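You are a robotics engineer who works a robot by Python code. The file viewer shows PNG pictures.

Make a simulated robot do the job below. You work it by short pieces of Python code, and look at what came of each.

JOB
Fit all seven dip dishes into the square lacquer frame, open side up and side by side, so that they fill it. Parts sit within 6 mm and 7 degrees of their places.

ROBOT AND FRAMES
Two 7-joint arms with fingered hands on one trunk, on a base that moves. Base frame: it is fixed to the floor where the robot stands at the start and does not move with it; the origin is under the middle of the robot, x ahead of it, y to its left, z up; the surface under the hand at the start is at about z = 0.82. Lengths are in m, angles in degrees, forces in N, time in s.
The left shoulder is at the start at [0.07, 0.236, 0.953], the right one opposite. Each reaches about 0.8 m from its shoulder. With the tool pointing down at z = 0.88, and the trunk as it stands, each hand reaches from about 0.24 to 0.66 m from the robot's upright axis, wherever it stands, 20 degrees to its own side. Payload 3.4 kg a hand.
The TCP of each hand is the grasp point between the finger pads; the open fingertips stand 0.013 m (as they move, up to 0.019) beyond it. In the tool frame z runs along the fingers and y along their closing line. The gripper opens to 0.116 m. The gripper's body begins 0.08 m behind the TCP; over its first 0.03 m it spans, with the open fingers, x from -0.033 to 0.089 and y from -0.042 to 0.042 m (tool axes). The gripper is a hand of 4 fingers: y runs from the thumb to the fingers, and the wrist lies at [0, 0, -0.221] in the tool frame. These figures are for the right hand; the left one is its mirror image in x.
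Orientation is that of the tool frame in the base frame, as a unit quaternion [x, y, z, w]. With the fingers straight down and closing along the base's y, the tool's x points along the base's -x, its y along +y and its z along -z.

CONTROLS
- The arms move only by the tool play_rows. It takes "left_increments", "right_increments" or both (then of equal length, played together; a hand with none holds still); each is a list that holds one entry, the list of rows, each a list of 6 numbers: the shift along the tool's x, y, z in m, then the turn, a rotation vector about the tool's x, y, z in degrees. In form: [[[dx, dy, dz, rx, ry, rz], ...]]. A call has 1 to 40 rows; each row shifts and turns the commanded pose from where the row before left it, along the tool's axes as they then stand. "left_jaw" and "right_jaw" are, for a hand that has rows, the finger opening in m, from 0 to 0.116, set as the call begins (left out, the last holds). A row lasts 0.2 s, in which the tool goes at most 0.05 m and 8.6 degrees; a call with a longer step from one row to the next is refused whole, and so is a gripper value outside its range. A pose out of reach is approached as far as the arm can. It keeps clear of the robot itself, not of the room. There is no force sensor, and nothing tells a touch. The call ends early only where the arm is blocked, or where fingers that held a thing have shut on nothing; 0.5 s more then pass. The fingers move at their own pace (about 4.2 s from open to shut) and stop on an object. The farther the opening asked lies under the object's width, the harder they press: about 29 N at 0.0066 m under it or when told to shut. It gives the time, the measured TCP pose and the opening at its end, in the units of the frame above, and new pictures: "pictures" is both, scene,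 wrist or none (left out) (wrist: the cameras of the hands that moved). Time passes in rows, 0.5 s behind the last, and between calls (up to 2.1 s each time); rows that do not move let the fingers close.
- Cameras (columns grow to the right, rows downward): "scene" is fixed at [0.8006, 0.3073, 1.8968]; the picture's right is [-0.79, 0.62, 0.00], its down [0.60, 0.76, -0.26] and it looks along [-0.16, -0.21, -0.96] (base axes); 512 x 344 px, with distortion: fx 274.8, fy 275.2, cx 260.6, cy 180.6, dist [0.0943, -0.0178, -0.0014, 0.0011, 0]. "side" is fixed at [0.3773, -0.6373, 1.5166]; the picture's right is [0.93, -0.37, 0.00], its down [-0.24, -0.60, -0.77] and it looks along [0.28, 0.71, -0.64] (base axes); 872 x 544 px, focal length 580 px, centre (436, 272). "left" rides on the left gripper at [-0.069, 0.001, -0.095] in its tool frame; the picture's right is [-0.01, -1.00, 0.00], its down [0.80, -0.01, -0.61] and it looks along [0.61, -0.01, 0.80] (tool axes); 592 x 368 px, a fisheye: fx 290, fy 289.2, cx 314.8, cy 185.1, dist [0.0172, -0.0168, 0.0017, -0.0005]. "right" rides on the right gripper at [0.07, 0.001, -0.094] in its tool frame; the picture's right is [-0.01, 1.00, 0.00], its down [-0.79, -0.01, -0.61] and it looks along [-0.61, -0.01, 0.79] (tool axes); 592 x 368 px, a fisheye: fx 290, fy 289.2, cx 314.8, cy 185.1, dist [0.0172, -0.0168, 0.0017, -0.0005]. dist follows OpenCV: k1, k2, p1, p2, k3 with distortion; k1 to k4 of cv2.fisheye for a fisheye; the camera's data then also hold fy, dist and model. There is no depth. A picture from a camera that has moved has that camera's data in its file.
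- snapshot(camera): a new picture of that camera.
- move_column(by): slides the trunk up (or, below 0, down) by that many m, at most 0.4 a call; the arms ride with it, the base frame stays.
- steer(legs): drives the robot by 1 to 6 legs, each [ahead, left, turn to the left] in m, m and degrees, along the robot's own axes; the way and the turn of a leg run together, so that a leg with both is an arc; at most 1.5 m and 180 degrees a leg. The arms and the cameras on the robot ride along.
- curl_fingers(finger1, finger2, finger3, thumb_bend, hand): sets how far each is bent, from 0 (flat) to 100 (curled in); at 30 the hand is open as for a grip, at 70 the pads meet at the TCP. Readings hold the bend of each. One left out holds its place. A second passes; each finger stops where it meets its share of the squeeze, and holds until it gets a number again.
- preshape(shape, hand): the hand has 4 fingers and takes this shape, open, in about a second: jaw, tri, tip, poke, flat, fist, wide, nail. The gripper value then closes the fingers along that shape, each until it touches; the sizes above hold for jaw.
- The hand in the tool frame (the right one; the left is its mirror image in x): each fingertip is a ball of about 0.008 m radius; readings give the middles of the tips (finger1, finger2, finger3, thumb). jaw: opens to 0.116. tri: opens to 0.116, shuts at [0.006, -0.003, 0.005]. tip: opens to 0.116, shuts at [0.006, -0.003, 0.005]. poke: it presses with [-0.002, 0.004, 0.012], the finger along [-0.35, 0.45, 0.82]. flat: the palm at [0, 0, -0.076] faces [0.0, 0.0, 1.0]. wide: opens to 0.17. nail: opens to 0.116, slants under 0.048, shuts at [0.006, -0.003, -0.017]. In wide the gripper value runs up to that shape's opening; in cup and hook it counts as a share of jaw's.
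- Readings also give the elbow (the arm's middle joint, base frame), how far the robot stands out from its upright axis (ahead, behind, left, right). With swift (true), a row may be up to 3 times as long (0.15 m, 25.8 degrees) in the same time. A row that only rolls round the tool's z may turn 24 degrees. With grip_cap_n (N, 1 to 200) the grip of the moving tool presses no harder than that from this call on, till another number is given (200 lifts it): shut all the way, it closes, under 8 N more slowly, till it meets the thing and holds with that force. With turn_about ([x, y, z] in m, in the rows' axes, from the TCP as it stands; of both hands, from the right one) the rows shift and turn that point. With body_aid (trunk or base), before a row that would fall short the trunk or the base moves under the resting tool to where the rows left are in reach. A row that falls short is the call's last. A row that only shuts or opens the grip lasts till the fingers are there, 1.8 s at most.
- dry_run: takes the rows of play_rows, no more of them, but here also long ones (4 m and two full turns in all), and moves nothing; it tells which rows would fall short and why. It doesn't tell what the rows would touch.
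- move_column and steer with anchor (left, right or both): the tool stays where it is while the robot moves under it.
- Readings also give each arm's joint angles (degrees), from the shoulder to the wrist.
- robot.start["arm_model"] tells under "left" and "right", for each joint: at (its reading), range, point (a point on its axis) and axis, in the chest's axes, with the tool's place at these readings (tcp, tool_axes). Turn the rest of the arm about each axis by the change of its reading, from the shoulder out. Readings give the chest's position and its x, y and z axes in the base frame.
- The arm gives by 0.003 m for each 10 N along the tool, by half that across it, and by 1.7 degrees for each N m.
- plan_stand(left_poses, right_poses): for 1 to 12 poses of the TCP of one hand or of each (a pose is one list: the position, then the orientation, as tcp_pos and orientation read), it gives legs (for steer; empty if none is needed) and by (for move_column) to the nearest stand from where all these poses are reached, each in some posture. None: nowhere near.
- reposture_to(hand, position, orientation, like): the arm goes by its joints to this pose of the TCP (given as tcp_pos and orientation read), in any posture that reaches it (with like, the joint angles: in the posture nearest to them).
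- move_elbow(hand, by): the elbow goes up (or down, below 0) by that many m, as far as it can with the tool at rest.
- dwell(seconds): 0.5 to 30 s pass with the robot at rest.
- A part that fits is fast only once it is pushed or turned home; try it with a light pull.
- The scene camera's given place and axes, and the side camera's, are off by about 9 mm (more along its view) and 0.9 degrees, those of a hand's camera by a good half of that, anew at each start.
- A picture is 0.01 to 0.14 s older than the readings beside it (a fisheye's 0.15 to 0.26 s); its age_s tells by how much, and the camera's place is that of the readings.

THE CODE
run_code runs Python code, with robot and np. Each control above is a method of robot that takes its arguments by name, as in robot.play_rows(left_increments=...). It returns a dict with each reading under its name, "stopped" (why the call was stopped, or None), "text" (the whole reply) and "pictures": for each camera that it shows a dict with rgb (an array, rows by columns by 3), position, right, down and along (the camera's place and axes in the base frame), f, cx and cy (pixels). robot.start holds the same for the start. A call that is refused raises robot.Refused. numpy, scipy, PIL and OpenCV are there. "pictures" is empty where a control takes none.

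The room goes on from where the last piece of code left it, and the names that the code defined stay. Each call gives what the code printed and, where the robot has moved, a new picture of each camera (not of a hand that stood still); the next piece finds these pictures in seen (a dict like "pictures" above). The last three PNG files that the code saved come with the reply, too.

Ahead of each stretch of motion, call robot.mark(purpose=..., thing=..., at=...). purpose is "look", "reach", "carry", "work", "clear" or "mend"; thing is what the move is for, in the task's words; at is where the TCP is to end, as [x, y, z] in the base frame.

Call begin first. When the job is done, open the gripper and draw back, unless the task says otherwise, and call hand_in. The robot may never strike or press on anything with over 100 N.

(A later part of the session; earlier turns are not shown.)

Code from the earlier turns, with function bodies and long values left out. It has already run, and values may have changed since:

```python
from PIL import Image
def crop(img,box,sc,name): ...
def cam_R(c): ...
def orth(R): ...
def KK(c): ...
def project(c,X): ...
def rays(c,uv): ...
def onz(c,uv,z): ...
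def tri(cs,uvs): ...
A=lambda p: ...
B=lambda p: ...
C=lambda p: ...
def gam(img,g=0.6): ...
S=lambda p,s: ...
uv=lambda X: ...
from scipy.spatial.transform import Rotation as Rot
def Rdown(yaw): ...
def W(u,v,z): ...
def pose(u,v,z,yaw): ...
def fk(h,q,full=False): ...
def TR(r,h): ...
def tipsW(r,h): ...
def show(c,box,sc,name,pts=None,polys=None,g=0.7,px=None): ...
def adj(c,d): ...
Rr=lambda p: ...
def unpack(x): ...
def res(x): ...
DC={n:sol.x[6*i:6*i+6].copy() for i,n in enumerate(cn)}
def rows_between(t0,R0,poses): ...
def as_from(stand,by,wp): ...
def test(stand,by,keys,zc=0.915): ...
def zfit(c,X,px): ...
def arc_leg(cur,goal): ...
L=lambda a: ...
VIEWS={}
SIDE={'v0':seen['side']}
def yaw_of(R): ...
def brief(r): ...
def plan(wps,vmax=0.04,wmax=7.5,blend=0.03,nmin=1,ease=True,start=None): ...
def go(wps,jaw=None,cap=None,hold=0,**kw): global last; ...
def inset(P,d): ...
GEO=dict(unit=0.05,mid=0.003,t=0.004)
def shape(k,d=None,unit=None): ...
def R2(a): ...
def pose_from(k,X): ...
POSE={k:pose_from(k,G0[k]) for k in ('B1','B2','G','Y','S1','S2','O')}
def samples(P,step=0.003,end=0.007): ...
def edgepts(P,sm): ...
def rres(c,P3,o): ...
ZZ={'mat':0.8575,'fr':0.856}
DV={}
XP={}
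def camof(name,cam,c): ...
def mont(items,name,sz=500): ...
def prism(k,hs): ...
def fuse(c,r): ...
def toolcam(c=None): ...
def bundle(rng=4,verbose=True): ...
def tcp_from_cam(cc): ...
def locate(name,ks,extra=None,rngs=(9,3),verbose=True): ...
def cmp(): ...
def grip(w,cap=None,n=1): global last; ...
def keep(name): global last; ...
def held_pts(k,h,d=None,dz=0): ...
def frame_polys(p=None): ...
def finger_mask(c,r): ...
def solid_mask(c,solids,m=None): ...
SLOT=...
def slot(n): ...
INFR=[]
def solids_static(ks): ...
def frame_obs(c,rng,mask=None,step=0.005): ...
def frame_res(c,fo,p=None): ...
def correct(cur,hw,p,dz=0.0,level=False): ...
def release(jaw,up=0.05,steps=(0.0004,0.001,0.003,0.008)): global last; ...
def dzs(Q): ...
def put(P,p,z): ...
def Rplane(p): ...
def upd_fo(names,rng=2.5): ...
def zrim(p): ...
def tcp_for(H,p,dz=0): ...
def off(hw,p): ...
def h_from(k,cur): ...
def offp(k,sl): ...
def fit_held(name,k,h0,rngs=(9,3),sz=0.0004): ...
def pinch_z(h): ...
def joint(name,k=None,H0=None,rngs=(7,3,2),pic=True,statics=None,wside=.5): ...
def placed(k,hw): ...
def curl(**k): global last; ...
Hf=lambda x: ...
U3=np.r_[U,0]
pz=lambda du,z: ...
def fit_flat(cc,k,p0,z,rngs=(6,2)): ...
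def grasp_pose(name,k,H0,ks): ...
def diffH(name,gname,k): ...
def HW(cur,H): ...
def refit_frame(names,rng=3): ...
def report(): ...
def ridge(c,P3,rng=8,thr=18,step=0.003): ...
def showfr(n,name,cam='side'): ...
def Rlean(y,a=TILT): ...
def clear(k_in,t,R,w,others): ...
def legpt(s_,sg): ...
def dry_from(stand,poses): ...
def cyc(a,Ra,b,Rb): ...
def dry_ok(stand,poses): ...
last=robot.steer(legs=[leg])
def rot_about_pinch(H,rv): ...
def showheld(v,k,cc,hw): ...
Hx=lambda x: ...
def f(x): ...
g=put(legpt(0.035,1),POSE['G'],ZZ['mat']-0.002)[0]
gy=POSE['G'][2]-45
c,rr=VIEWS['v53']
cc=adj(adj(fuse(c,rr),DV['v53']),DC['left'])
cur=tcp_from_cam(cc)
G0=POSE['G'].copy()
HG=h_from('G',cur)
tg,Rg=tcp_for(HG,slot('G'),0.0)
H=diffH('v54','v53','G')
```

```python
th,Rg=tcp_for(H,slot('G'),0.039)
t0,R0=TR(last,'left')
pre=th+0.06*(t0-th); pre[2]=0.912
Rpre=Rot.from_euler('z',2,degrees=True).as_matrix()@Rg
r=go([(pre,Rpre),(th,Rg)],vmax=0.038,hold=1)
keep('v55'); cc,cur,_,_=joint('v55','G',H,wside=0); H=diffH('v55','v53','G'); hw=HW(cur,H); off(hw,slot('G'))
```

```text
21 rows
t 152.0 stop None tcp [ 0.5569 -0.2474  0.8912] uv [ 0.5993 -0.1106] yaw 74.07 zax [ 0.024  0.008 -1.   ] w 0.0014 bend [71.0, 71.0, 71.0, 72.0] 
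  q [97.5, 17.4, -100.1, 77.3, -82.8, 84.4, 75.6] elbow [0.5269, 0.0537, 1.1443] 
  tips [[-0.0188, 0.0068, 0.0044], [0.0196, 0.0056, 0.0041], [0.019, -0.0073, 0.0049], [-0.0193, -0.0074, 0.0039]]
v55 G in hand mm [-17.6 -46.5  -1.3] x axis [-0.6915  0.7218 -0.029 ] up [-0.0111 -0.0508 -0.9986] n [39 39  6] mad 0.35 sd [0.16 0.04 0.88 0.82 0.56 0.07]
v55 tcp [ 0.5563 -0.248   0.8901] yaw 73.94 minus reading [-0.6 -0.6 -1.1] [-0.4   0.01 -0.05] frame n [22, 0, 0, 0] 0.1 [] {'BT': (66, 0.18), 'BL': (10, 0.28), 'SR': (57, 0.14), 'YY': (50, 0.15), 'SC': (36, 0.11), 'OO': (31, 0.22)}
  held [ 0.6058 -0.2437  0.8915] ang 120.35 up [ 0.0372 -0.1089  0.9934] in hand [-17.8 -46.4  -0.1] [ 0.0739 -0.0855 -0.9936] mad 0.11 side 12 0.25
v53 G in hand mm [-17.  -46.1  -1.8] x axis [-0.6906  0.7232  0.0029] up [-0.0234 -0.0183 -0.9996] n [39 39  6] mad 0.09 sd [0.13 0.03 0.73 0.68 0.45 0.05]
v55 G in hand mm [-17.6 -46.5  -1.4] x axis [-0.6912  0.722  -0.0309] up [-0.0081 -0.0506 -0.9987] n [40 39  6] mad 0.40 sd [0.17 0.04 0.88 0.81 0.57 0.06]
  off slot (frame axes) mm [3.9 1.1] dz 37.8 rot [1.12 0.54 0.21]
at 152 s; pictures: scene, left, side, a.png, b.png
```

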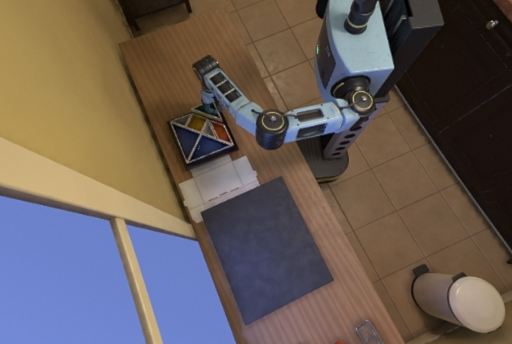

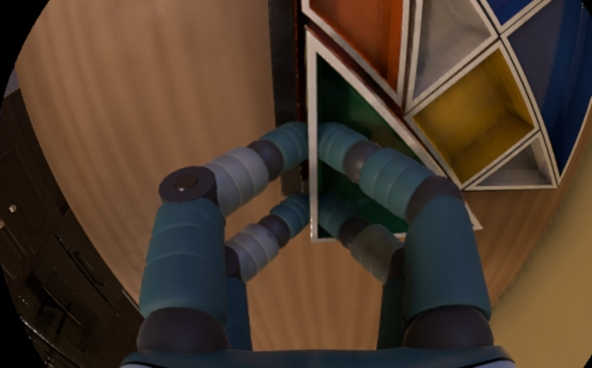

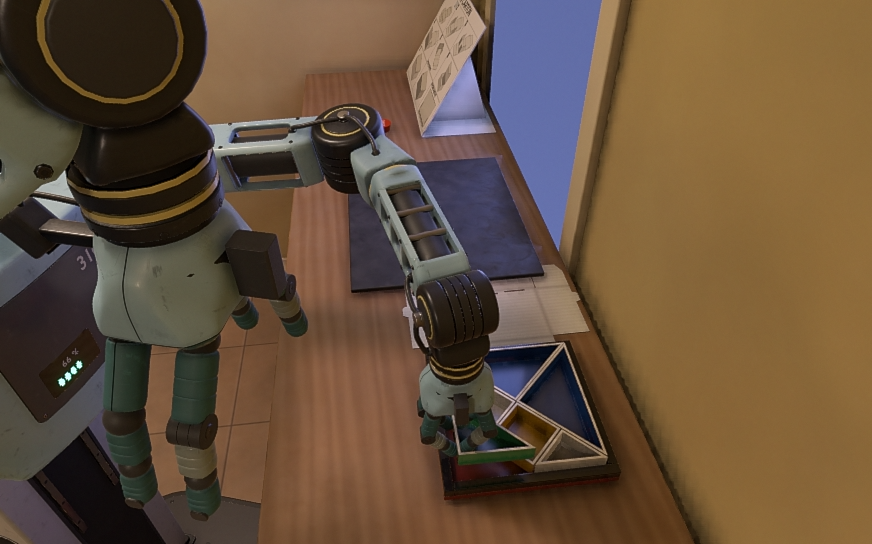

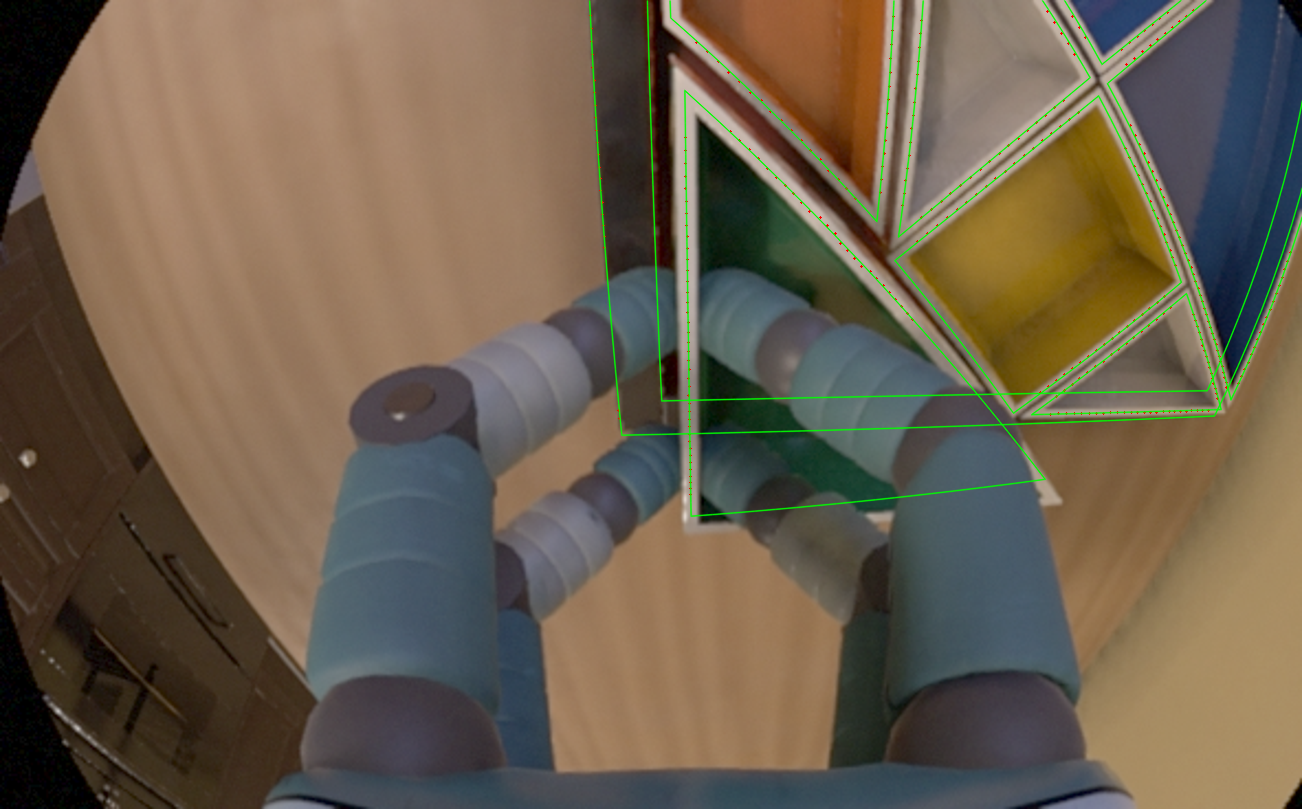

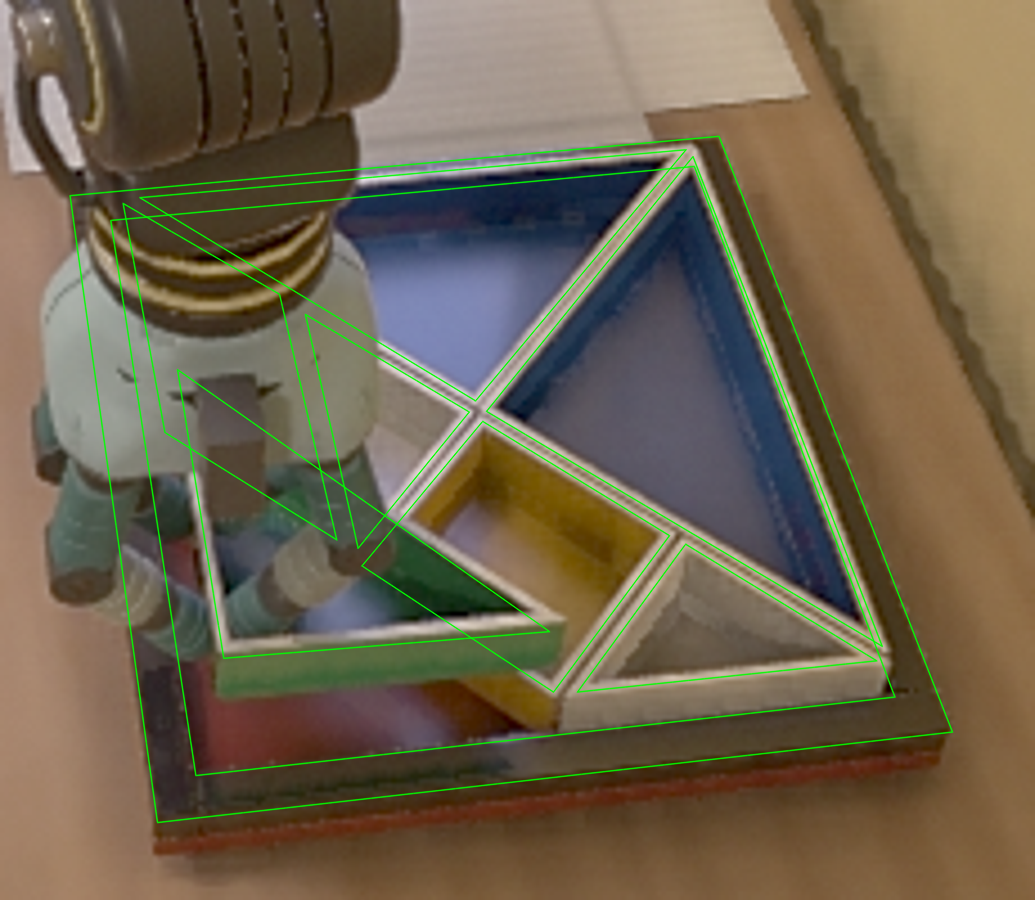

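```python
cs_=adj(SIDE['v55'],DC['side'])
pl=[held_pts('G',hw),held_pts('G',hw,.0012)]
show(cc,(270,10,510,260),4,'a.png',polys=pl,g=.6)
show(cs_,(430,395,570,495),8,'b.png',polys=pl+[held_pts('G',hw,.0012,.024)]+frame_polys()[:2],g=.6)
print(GEO)
f=XP['fr']; tf=lambda P:((np.atleast_2d(P)[:,:2]-f[:2])@R2(f[2]))*1e3
print('inner half',f[4])
for k in ['OO','YY','SR','SC']: print(k,tf(put(shape(k,.0012),POSE[k],0)).round(1).tolist())
print('G slot',tf(put(shape('G',.0012),slot('G'),0)).round(1).tolist())
print('G now top',tf(held_pts('G',hw,.0012)).round(1).tolist(),'bottom',tf(held_pts('G',hw,.0012,.026)).round(1).tolist())
for k in ['OO','YY','SR','SC']: print(k,'min (x+y)/sqrt2',(tf(put(shape(k,.0012),POSE[k],0)).sum(1)/2**.5).round(1))
print('G',(tf(put(shape('G',.0012),slot('G'),0)).sum(1)/2**.5).round(1))
```

```text
{'unit': 0.04984204642480474, 'mid': 0.0027040266085977265, 't': 0.0031}
inner half 0.10117
OO [[-49.3, -44.6], [-51.0, 51.7], [-99.3, 98.3], [-97.6, 2.0]]
YY [[1.3, -2.7], [-47.3, -50.5], [0.5, -99.0], [49.0, -51.3]]
SR [[3.5, -99.1], [97.4, -99.8], [50.8, -52.5]]
SC [[-47.2, 45.7], [-46.6, -48.2], [0.0, -1.0]]
G slot [[-3.7, -99.3], [-99.3, -3.7], [-99.3, -99.3]]
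G now top [[0.4, -98.0], [-95.5, -2.8], [-95.2, -98.4]] bottom [[-0.0, -97.2], [-95.9, -2.0], [-95.6, -97.6]]
OO min (x+y)/sqrt2 [-66.4   0.5  -0.7 -67.6]
YY min (x+y)/sqrt2 [ -1.  -69.1 -69.7  -1.6]
SR min (x+y)/sqrt2 [-67.6  -1.7  -1.2]
SC min (x+y)/sqrt2 [ -1.  -67.   -0.6]
G [ -72.8  -72.8 -140.4]
at 152 s; pictures: a.png, b.png
```

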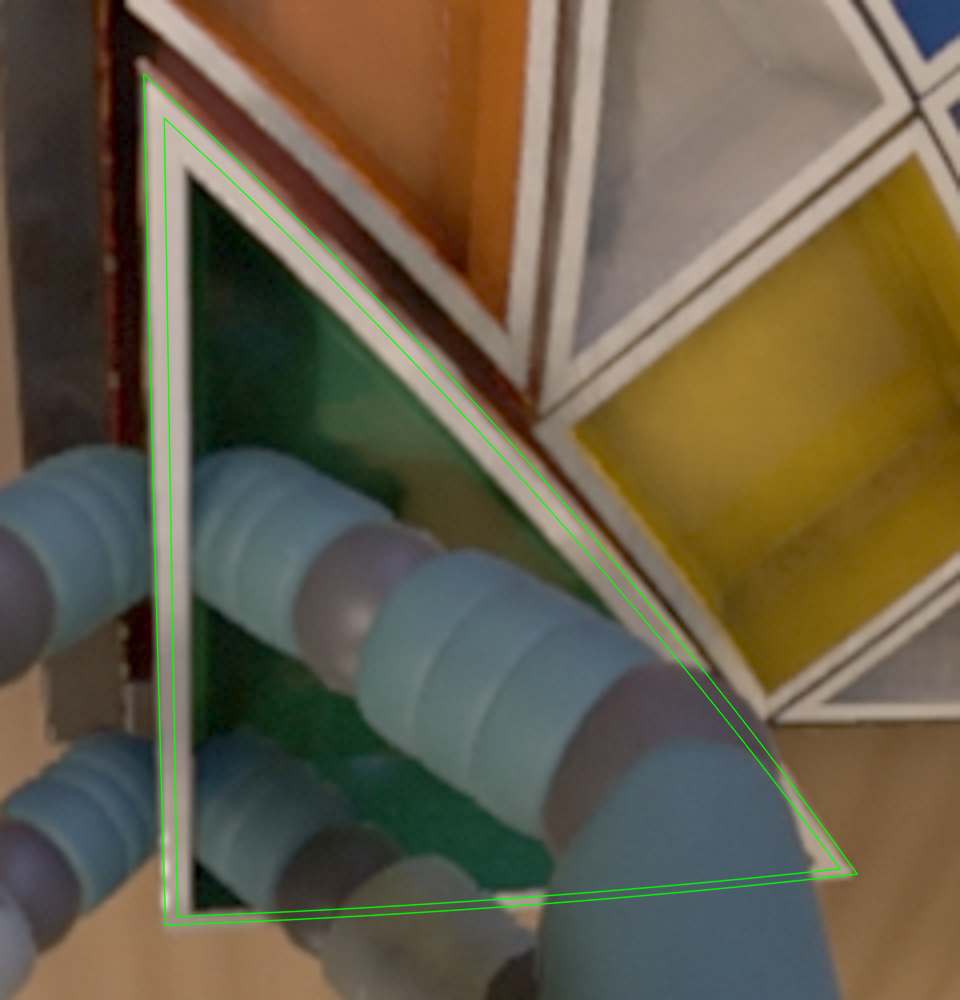

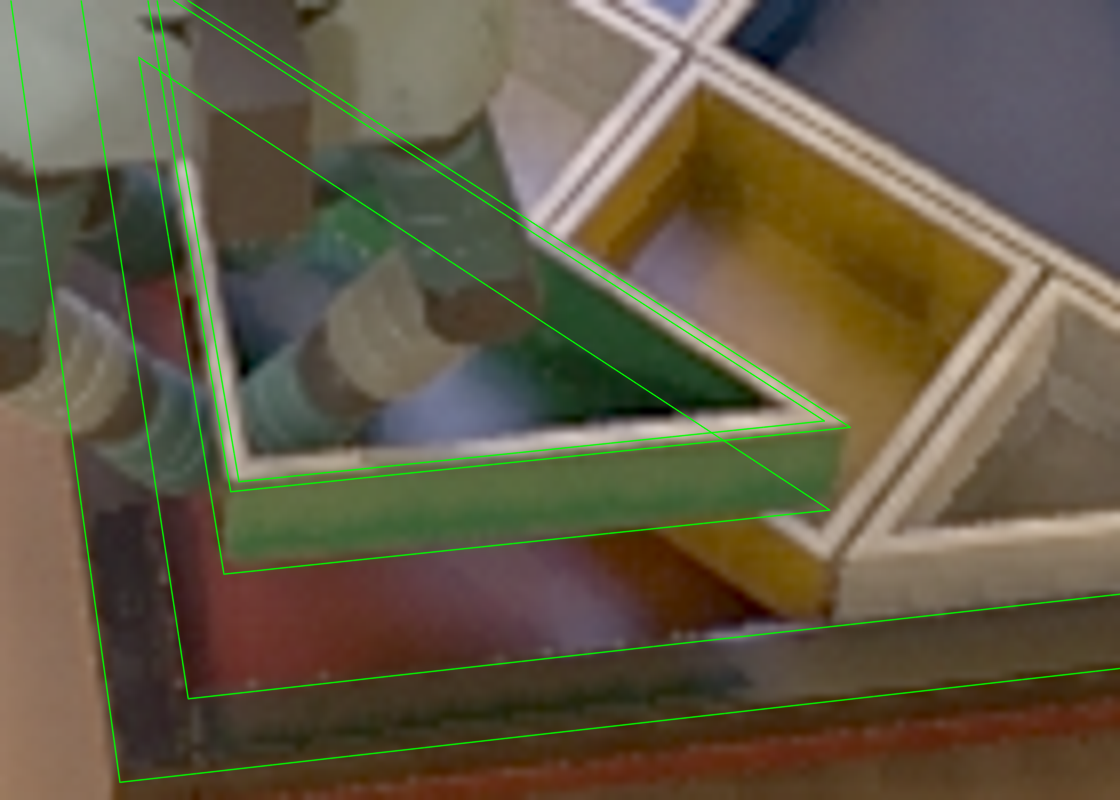

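```python
SLOT['G']=(-1,-1,135,-0.7,-0.5)
tg,Rg=tcp_for(H,slot('G'),0.0)
r=go([(tg+np.array([0,0,.033])-0.001*U3,Rg),(tg+np.array([0,0,.018])-0.0005*U3,Rg)],vmax=0.007,wmax=1.5,blend=0.002,start=cur,hold=1)
keep('v56'); H=diffH('v56','v53','G'); cc,cur,_,_=joint('v56','G',H,rngs=(5,2,2),wside=0,pic=False); hw=HW(cur,H); off(hw,slot('G'))
print('G now top',tf(held_pts('G',hw,.0012)).round(1).tolist(),'bottom',tf(held_pts('G',hw,.0012,.026)).round(1).tolist())
cs_=adj(SIDE['v56'],DC['side'])
pl=[held_pts('G',hw)]+[put(shape(a),POSE[a],ZZ['fr']) for a in INFR]+frame_polys()[:2]
show(cc,(240,0,592,280),3.4,'a.png',polys=pl,g=.6)
show(cs_,(430,395,570,495),8,'b.png',polys=pl,g=.6)
```

```text
7 rows
t 153.6 stop None tcp [ 0.5536 -0.247   0.8708] uv [ 0.596  -0.1109] yaw 74.06 zax [ 0.03  -0.007 -1.   ] w 0.0014 bend [71.0, 71.0, 71.0, 72.0] 
  q [95.8, 18.3, -101.2, 79.9, -84.9, 81.2, 77.6] elbow [0.5309, 0.0576, 1.1366] 
  tips [[-0.0188, 0.0068, 0.0044], [0.0196, 0.0056, 0.0041], [0.019, -0.0073, 0.0049], [-0.0193, -0.0074, 0.0039]]
v53 G in hand mm [-17.  -46.1  -1.8] x axis [-0.6906  0.7232  0.0029] up [-0.0234 -0.0183 -0.9996] n [39 39  6] mad 0.09 sd [0.13 0.03 0.73 0.68 0.45 0.05]
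v56 G in hand mm [-17.  -46.7  -0.4] x axis [-0.6943  0.7192 -0.0278] up [-0.0189 -0.0569 -0.9982] n [39 39  6] mad 0.13 sd [0.13 0.04 0.72 0.71 0.44 0.05]
v56 G in hand mm [-17.  -46.7  -0.4] x axis [-0.6943  0.7191 -0.0286] up [-0.0179 -0.057  -0.9982] n [39 39  6] mad 0.14 sd [0.13 0.04 0.72 0.72 0.44 0.05]
v56 tcp [ 0.5527 -0.2463  0.8707] yaw 73.96 minus reading [-0.9  0.7 -0.1] [-0.41  0.17  0.07] frame n [19, 0, 0, 0] 0.14 [] {'BT': (54, 0.26), 'BL': (12, 0.31), 'SR': (57, 0.15), 'YY': (56, 0.19), 'SC': (38, 0.11), 'OO': (32, 0.2)}
  held [ 0.6022 -0.2429  0.8722] ang 119.92 up [ 0.027  -0.0236  0.9994] in hand [-17.  -46.7   0. ] [ 0.009  -0.0632 -0.998 ] mad 0.07 side 15 0.95
  off slot (frame axes) mm [0.1 1. ] dz 17.6 rot [-0.35  0.68 -0.01]
G now top [[-3.5, -98.0], [-99.1, -2.4], [-99.1, -98.0]] bottom [[-3.9, -97.9], [-99.4, -2.3], [-99.4, -97.8]]
at 154 s; pictures: scene, left, side, a.png, b.png
```

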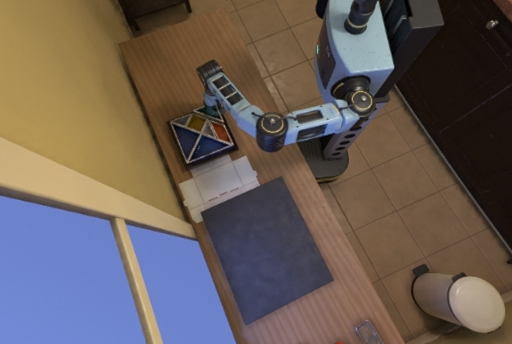

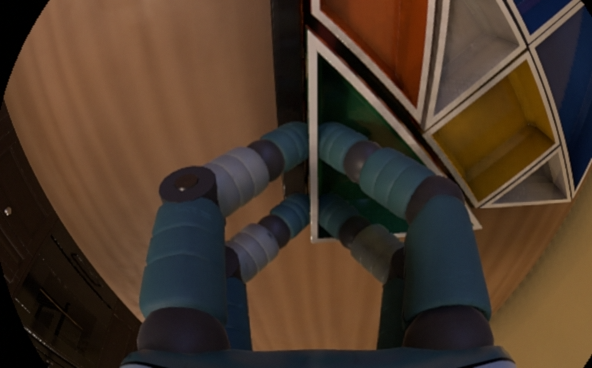

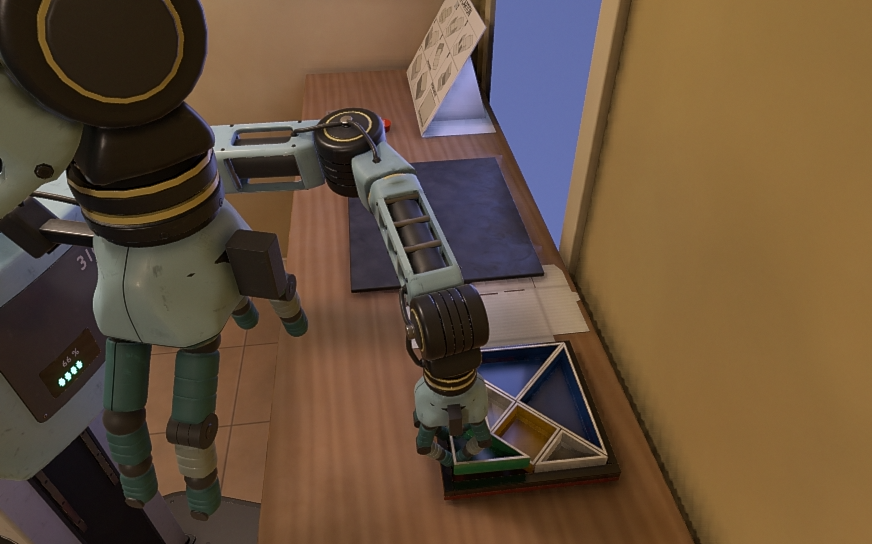

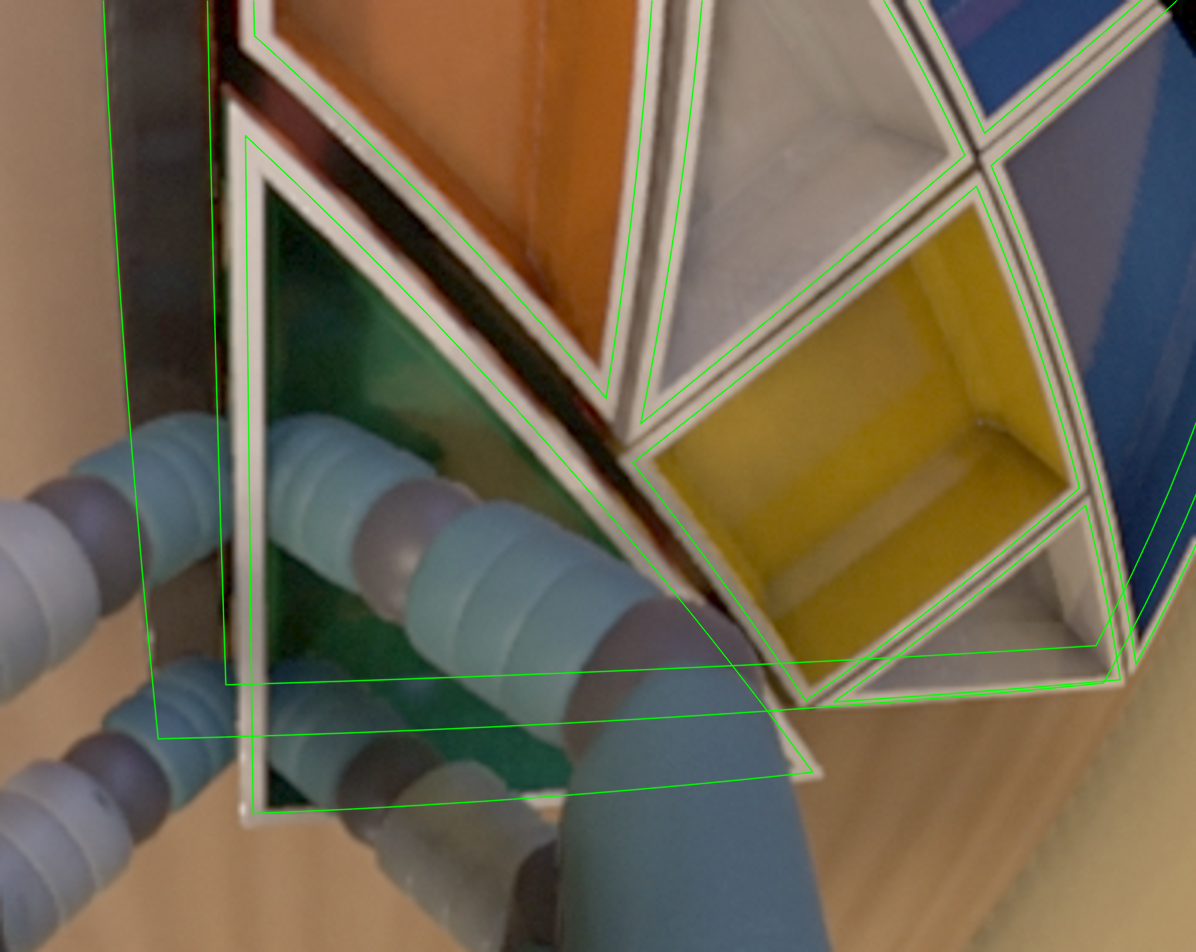

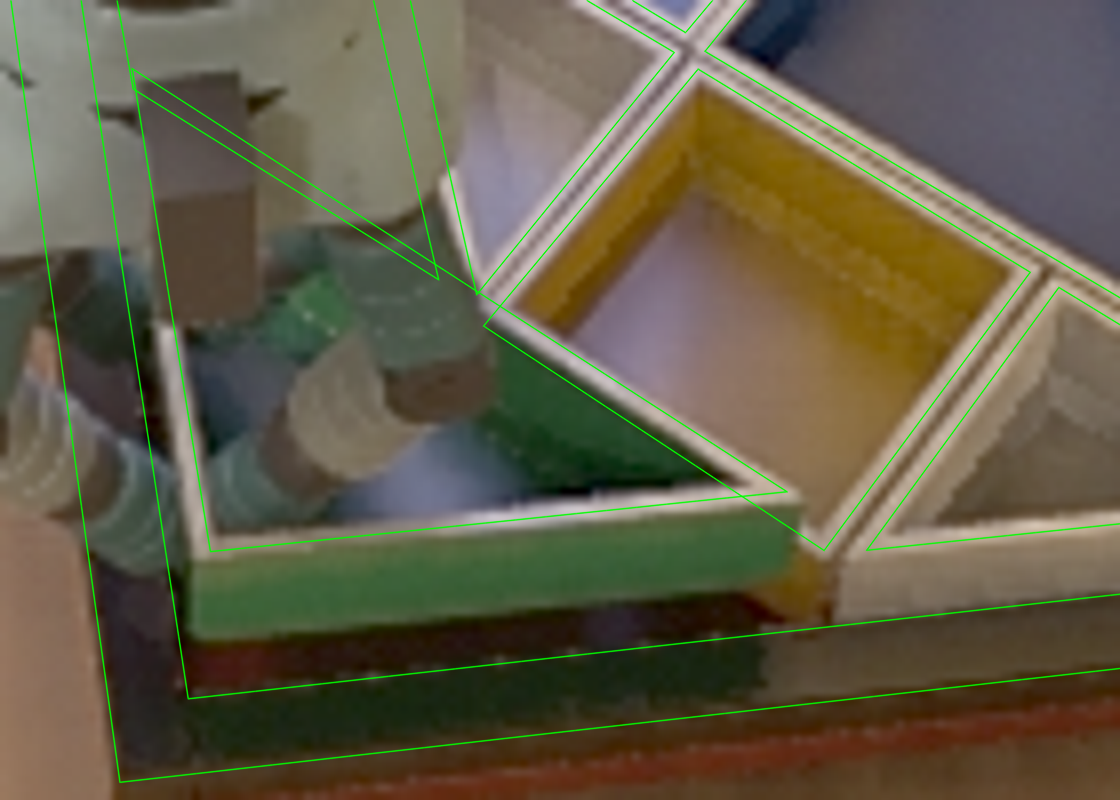

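```python
SLOT['G']=(-1,-1,135,0.3,0.1)
tg,Rg=tcp_for(H,slot('G'),0.0008)
r=go([(tg+np.array([0,0,.0125]),Rg),(tg,Rg)],vmax=0.006,wmax=1.5,blend=0.002,start=cur,hold=1)
keep('v57'); H=diffH('v57','v53','G'); cc,cur,_,_=joint('v57','G',H,rngs=(5,2,2),wside=0,pic=False); hw=HW(cur,H); off(hw,slot('G'))
print('G now top',tf(held_pts('G',hw,.0012)).round(1).tolist(),'bottom',tf(held_pts('G',hw,.0012,.026)).round(1).tolist())
cs_=adj(SIDE['v57'],DC['side'])
pl=[held_pts('G',hw)]+[put(shape(a),POSE[a],ZZ['fr']) for a in INFR]+frame_polys()[:2]
show(cc,(240,0,592,280),3.4,'a.png',polys=pl,g=.6)
show(cs_,(430,405,570,505),8,'b.png',polys=pl,g=.6)
```

```text
7 rows
t 155.0 stop None tcp [ 0.5535 -0.2482  0.8562] uv [ 0.5961 -0.1121] yaw 74.07 zax [ 0.045 -0.006 -0.999] w 0.0015 bend [71.0, 71.0, 70.0, 72.0] 
  q [94.4, 17.6, -102.2, 79.2, -86.4, 79.8, 77.8] elbow [0.5309, 0.0579, 1.1291] 
  tips [[-0.0188, 0.0068, 0.0044], [0.0196, 0.0056, 0.0041], [0.019, -0.0073, 0.0049], [-0.0193, -0.0074, 0.0039]]
v53 G in hand mm [-17.  -46.1  -1.8] x axis [-0.6906  0.7232  0.0029] up [-0.0234 -0.0183 -0.9996] n [39 39  6] mad 0.09 sd [0.13 0.03 0.73 0.68 0.45 0.05]
v57 G in hand mm [-17.  -46.7  -0.2] x axis [-0.6942  0.7191 -0.031 ] up [-0.0215 -0.0639 -0.9977] n [41 39  6] mad 0.11 sd [0.13 0.04 0.77 0.81 0.46 0.05]
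v57 G in hand mm [-17.1 -46.7  -0.3] x axis [-0.6942  0.7191 -0.0317] up [-0.0205 -0.0638 -0.9978] n [41 39  6] mad 0.11 sd [0.13 0.04 0.77 0.8  0.47 0.05]
v57 tcp [ 0.5533 -0.2467  0.855 ] yaw 73.95 minus reading [-0.2  1.5 -1.2] [-0.47  0.3   0.08] frame n [16, 0, 0, 0] 0.1 [] {'BT': (45, 0.25), 'BL': (10, 0.43), 'SR': (57, 0.16), 'YY': (51, 0.21), 'SC': (38, 0.15), 'OO': (32, 0.18)}
  held [ 0.6028 -0.2433  0.8567] ang 119.90 up [ 0.0223 -0.0191  0.9996] in hand [-16.9 -46.7   0.3] [-0.0003 -0.0644 -0.9979] mad 0.08 side 12 1.14
  off slot (frame axes) mm [-0.2  0.2] dz 2.1 rot [-0.15  0.62 -0.01]
G now top [[-2.8, -98.2], [-98.4, -2.6], [-98.4, -98.2]] bottom [[-3.2, -98.0], [-98.7, -2.4], [-98.7, -98.0]]
at 155 s; pictures: scene, left, side, a.png, b.png
```

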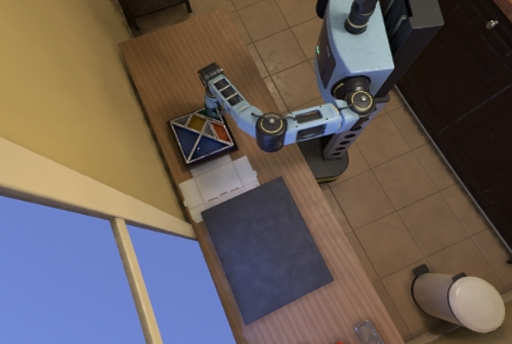

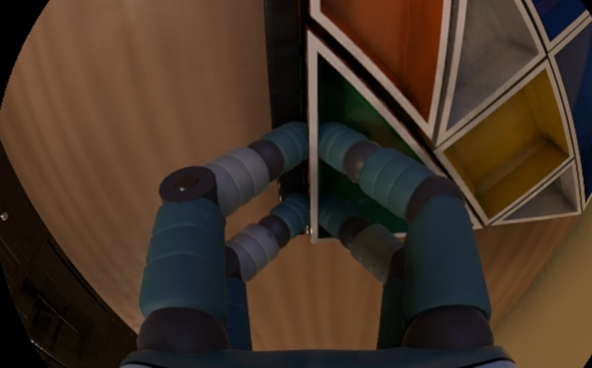

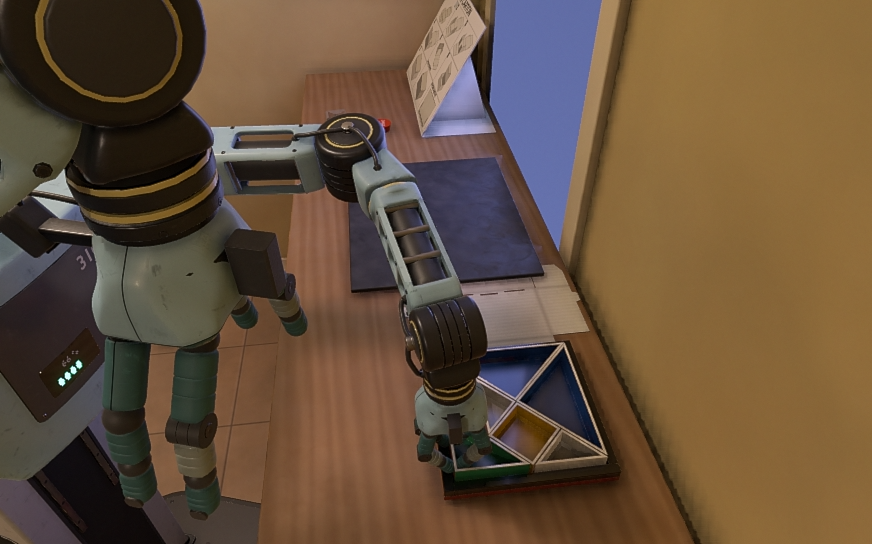

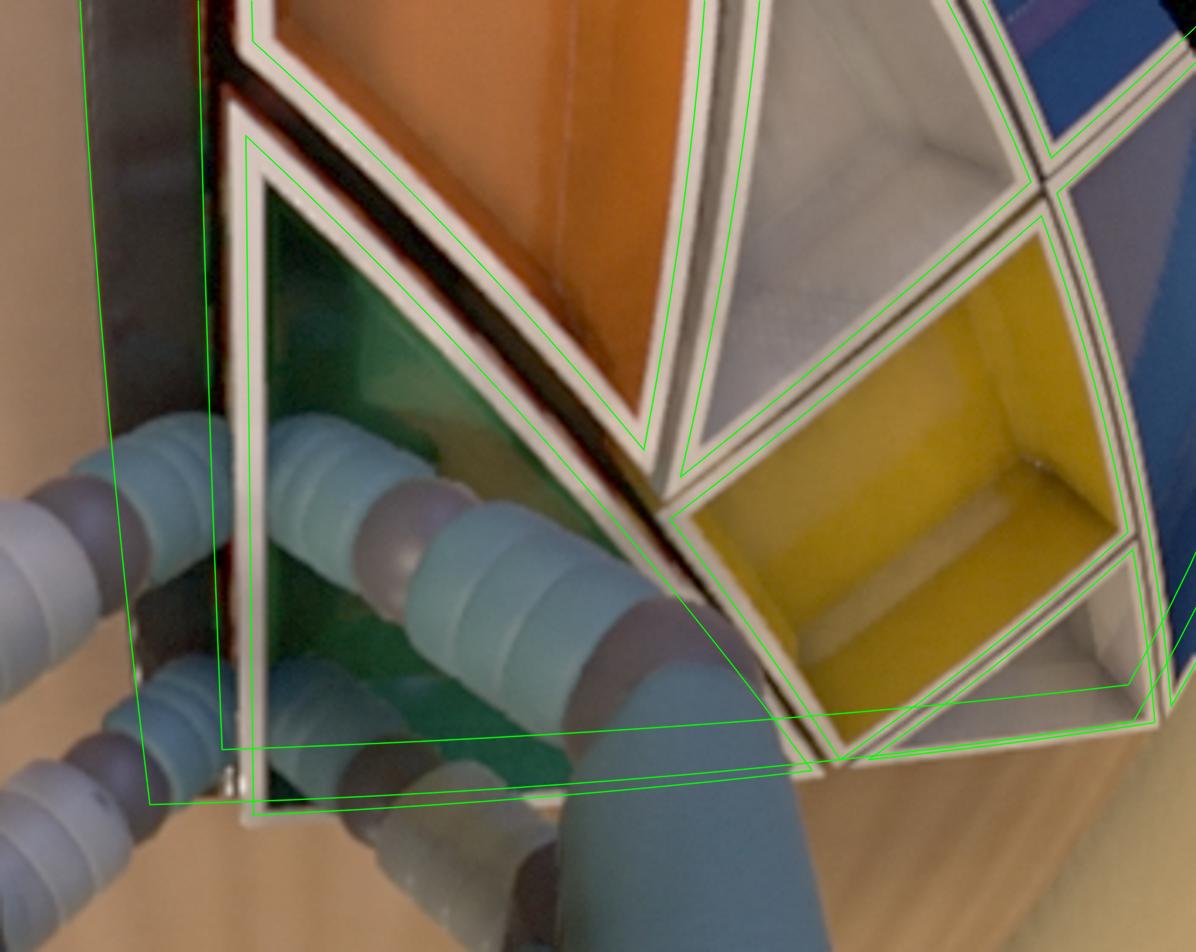

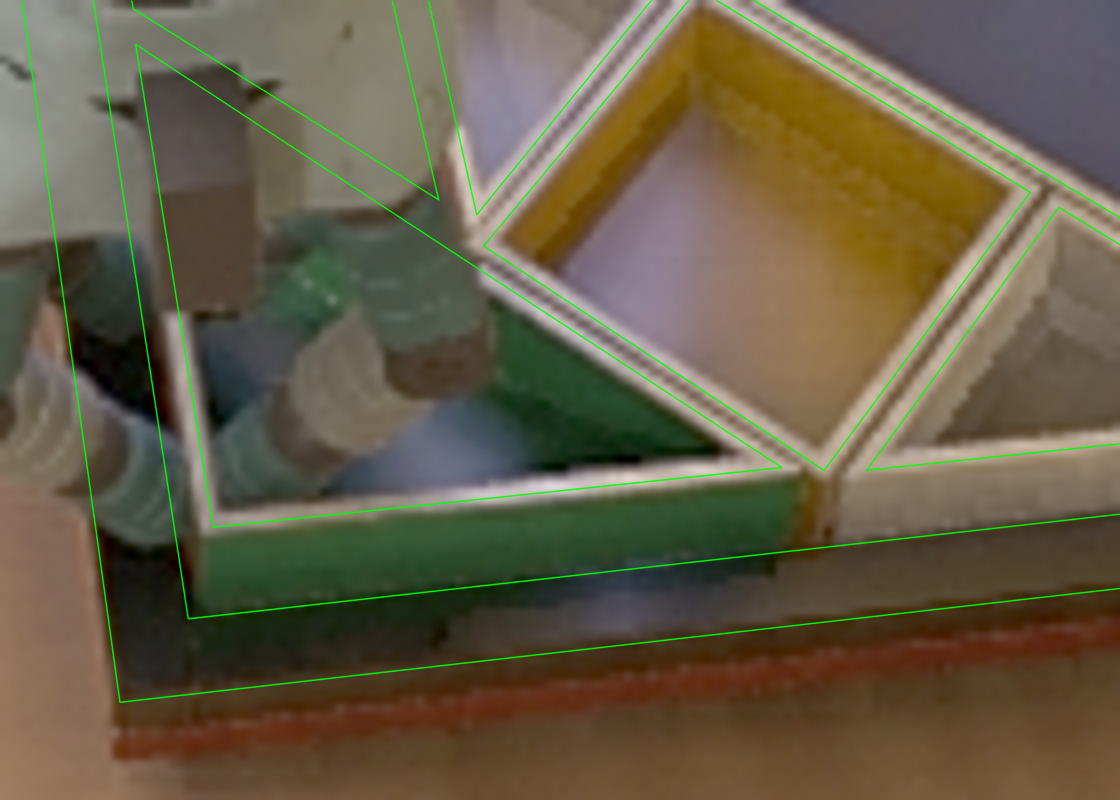

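```python
robot.mark(purpose='clear',thing='green dip dish',at=L(cur[0]+np.array([0,0,0.06])))
release(0.012,0.06,steps=(0.0003,0.001,0.003,0.008))
placed('GG',hw); ONMAT=[]
keep('v58'); cc,cur,_,_=joint('v58',pic=False); SIDE.pop('v58'); refit_frame(['v58'],3)
showfr('v58','a.png','left')
```

```text
t 157.6 stop None tcp [ 0.5527 -0.2499  0.9148] uv [ 0.5958 -0.114 ] yaw 74.07 zax [ 0.045 -0.006 -0.999] w 0.0123 bend [66.0, 66.0, 66.0, 66.0] 
  q [99.6, 18.2, -98.6, 79.9, -82.7, 85.8, 77.6] elbow [0.5284, 0.0588, 1.154] 
  tips [[-0.0195, 0.0148, 0.0044], [0.019, 0.0149, 0.0044], [0.0189, -0.0139, 0.0042], [-0.0192, -0.0143, 0.0041]]
v58 tcp [ 0.5514 -0.2465  0.9115] yaw 73.82 minus reading [-1.3  3.4 -3.3] [-0.32  0.24 -0.17] frame n [36, 1, 0, 0] 0.76 [] {'BT': (77, 0.19), 'BL': (7, 0.01), 'SR': (55, 0.25), 'YY': (63, 0.26), 'SC': (35, 0.08), 'OO': (31, 0.11), 'GG': (61, 0.89)}
frame [  0.664   -0.2081 -14.988    0.8408   0.1012   0.1137] [-0.0008  0.0095] [{'BT': 82, 'BL': 5, 'SR': 55, 'YY': 69, 'SC': 35, 'OO': 31, 'GG': 60}]
  BT centre off ideal place mm [-0.1 -1.5] deg -0.01
  BL centre off ideal place mm [ 1.3 -2.1] deg -0.18
  SR centre off ideal place mm [ 1.3 -2.2] deg -0.52
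  YY centre off ideal place mm [ 1.4 -1.9] deg -0.42
  SC centre off ideal place mm [ 2.1 -2.4] deg 0.29
  OO centre off ideal place mm [0.8 0.5] deg 1.27
  GG centre off ideal place mm [ 1.4 -2.5] deg 0.13
at 158 s; pictures: scene, left, side, a.png
```

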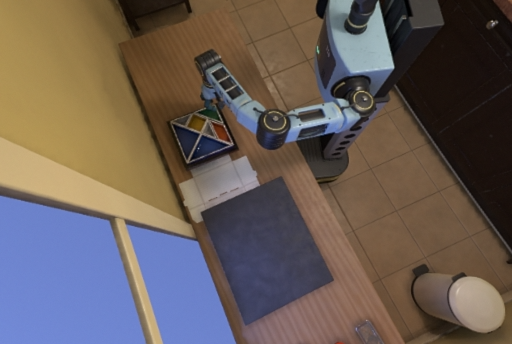

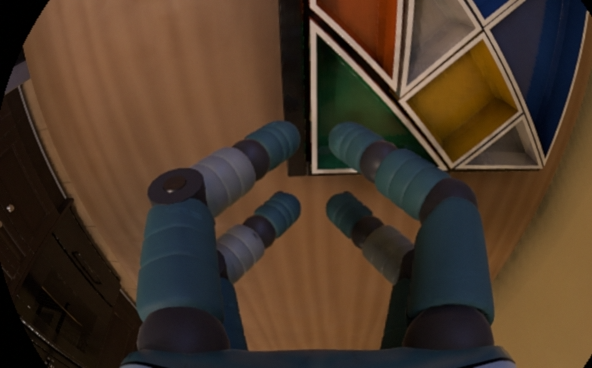

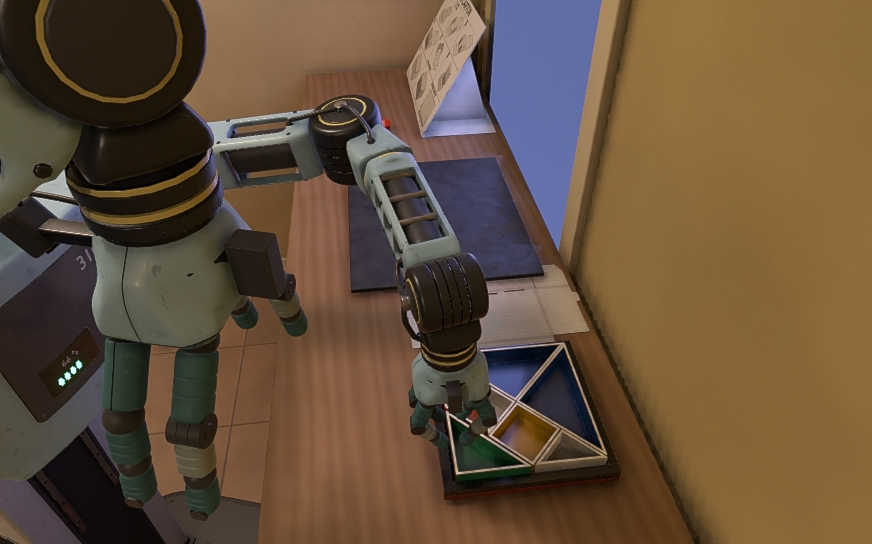

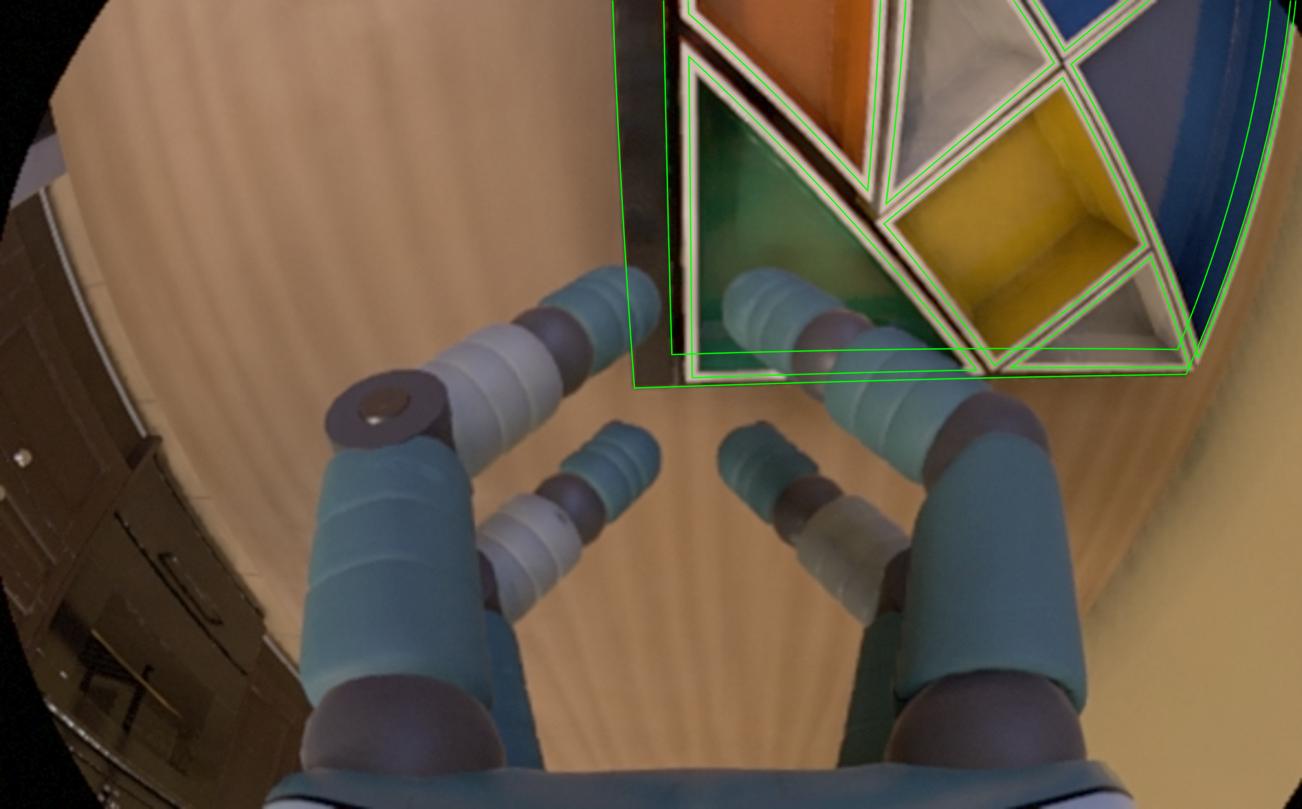

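```python
end=np.array(W(0.52,0.10,0.965)).ravel()
t0,R0=TR(last,'left')
mid=t0+0.3*(end-t0); mid[2]=0.95
robot.mark(purpose='clear',thing='square lacquer frame',at=L(end))
r=go([(mid,Rdown(76)),(end,Rdown(82))],jaw=0.116,vmax=0.03)
```

```text
11 rows
t 160.7 stop None tcp [ 0.5304 -0.0215  0.9636] uv [0.5208 0.1029] yaw 81.97 zax [ 0.003 -0.    -1.   ] w 0.1157 bend [30.0, 30.0, 30.0, 29.0] 
  q [109.3, 65.7, -96.1, 125.8, -77.1, 94.8, 84.8] elbow [0.5137, 0.2803, 1.1523] 
  tips [[-0.0194, 0.0659, 0.004], [0.0185, 0.0659, 0.0038], [0.0187, -0.0655, 0.0046], [-0.0183, -0.0675, 0.004]]
at 161 s; pictures: scene, left, side
```

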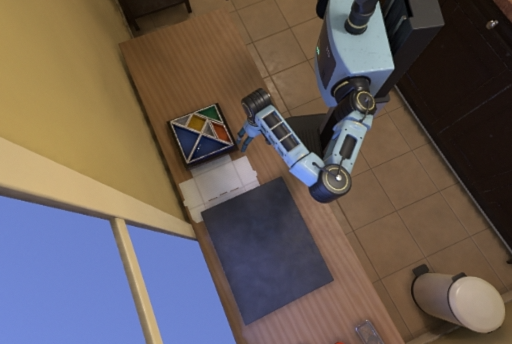

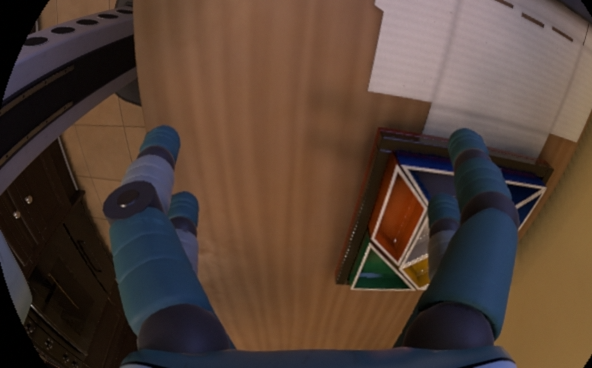

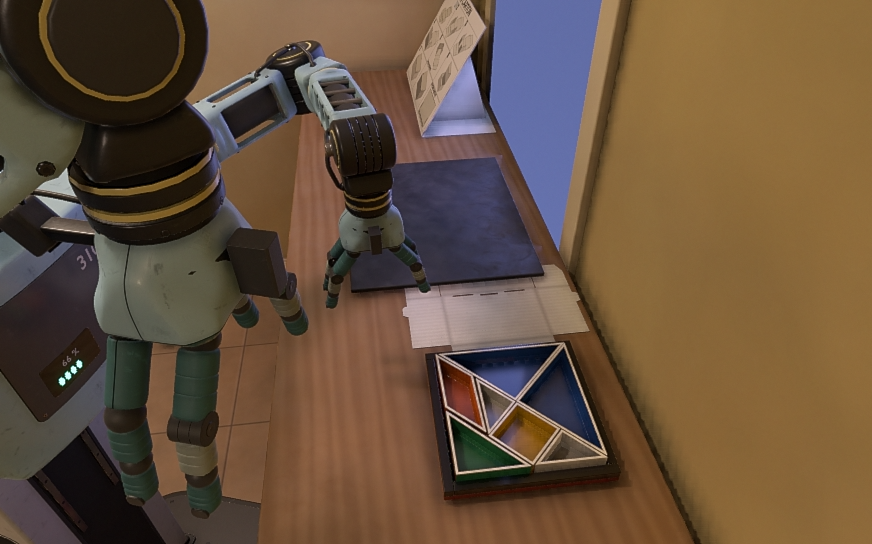

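```python
SIDE['sF']=robot.snapshot(camera='side')['pictures']['side']
refit_frame(['sF'],2)
refit_frame(['sF','v58'],2)
showfr('sF','b.png')
show(SIDE['sF'],(410,325,630,510),5,'a.png')
sc=robot.snapshot(camera='scene')['pictures']['scene']
im0=robot.start['pictures']['scene']['rgb']
Image.fromarray(np.hstack([im0,sc['rgb']])).resize((1536,516),Image.BICUBIC).save('c.png')
```

```text
frame [  0.6635  -0.2082 -15.0142   0.8405   0.1012   0.1137] [-0.0065  0.0127] [{'BT': 58, 'BL': 59, 'SR': 41, 'YY': 36, 'SC': 25, 'OO': 71, 'GG': 90}]
  BT centre off ideal place mm [-0.2 -1.2] deg -0.04
  BL centre off ideal place mm [ 1.  -1.1] deg 0.32
  SR centre off ideal place mm [ 0.9 -0.2] deg -0.32
  YY centre off ideal place mm [ 0.8 -0.4] deg -0.35
  SC centre off ideal place mm [ 1.5 -2.1] deg 0.48
  OO centre off ideal place mm [0.1 1.3] deg 1.33
  GG centre off ideal place mm [ 0.8 -1.5] deg 0.29
frame [  0.6632  -0.2078 -15.1416   0.8405   0.1012   0.1137] [0.0019 0.0091] [{'BT': 82, 'BL': 2, 'SR': 55, 'YY': 69, 'SC': 35, 'OO': 31, 'GG': 60}, {'BT': 58, 'BL': 58, 'SR': 41, 'YY': 27, 'SC': 25, 'OO': 71, 'GG': 82}]
  BT centre off ideal place mm [-0.1 -0.3] deg 0.09
  BL centre off ideal place mm [ 1.3 -1.4] deg -0.00
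  SR centre off ideal place mm [ 1.4 -0.9] deg -0.37
  YY centre off ideal place mm [ 1.4 -0.9] deg -0.25
  SC centre off ideal place mm [ 2.  -1.5] deg 0.49
  OO centre off ideal place mm [0.6 1.2] deg 1.44
  GG centre off ideal place mm [ 1.5 -1.8] deg 0.29
at 161 s; pictures: b.png, a.png, c.png
```

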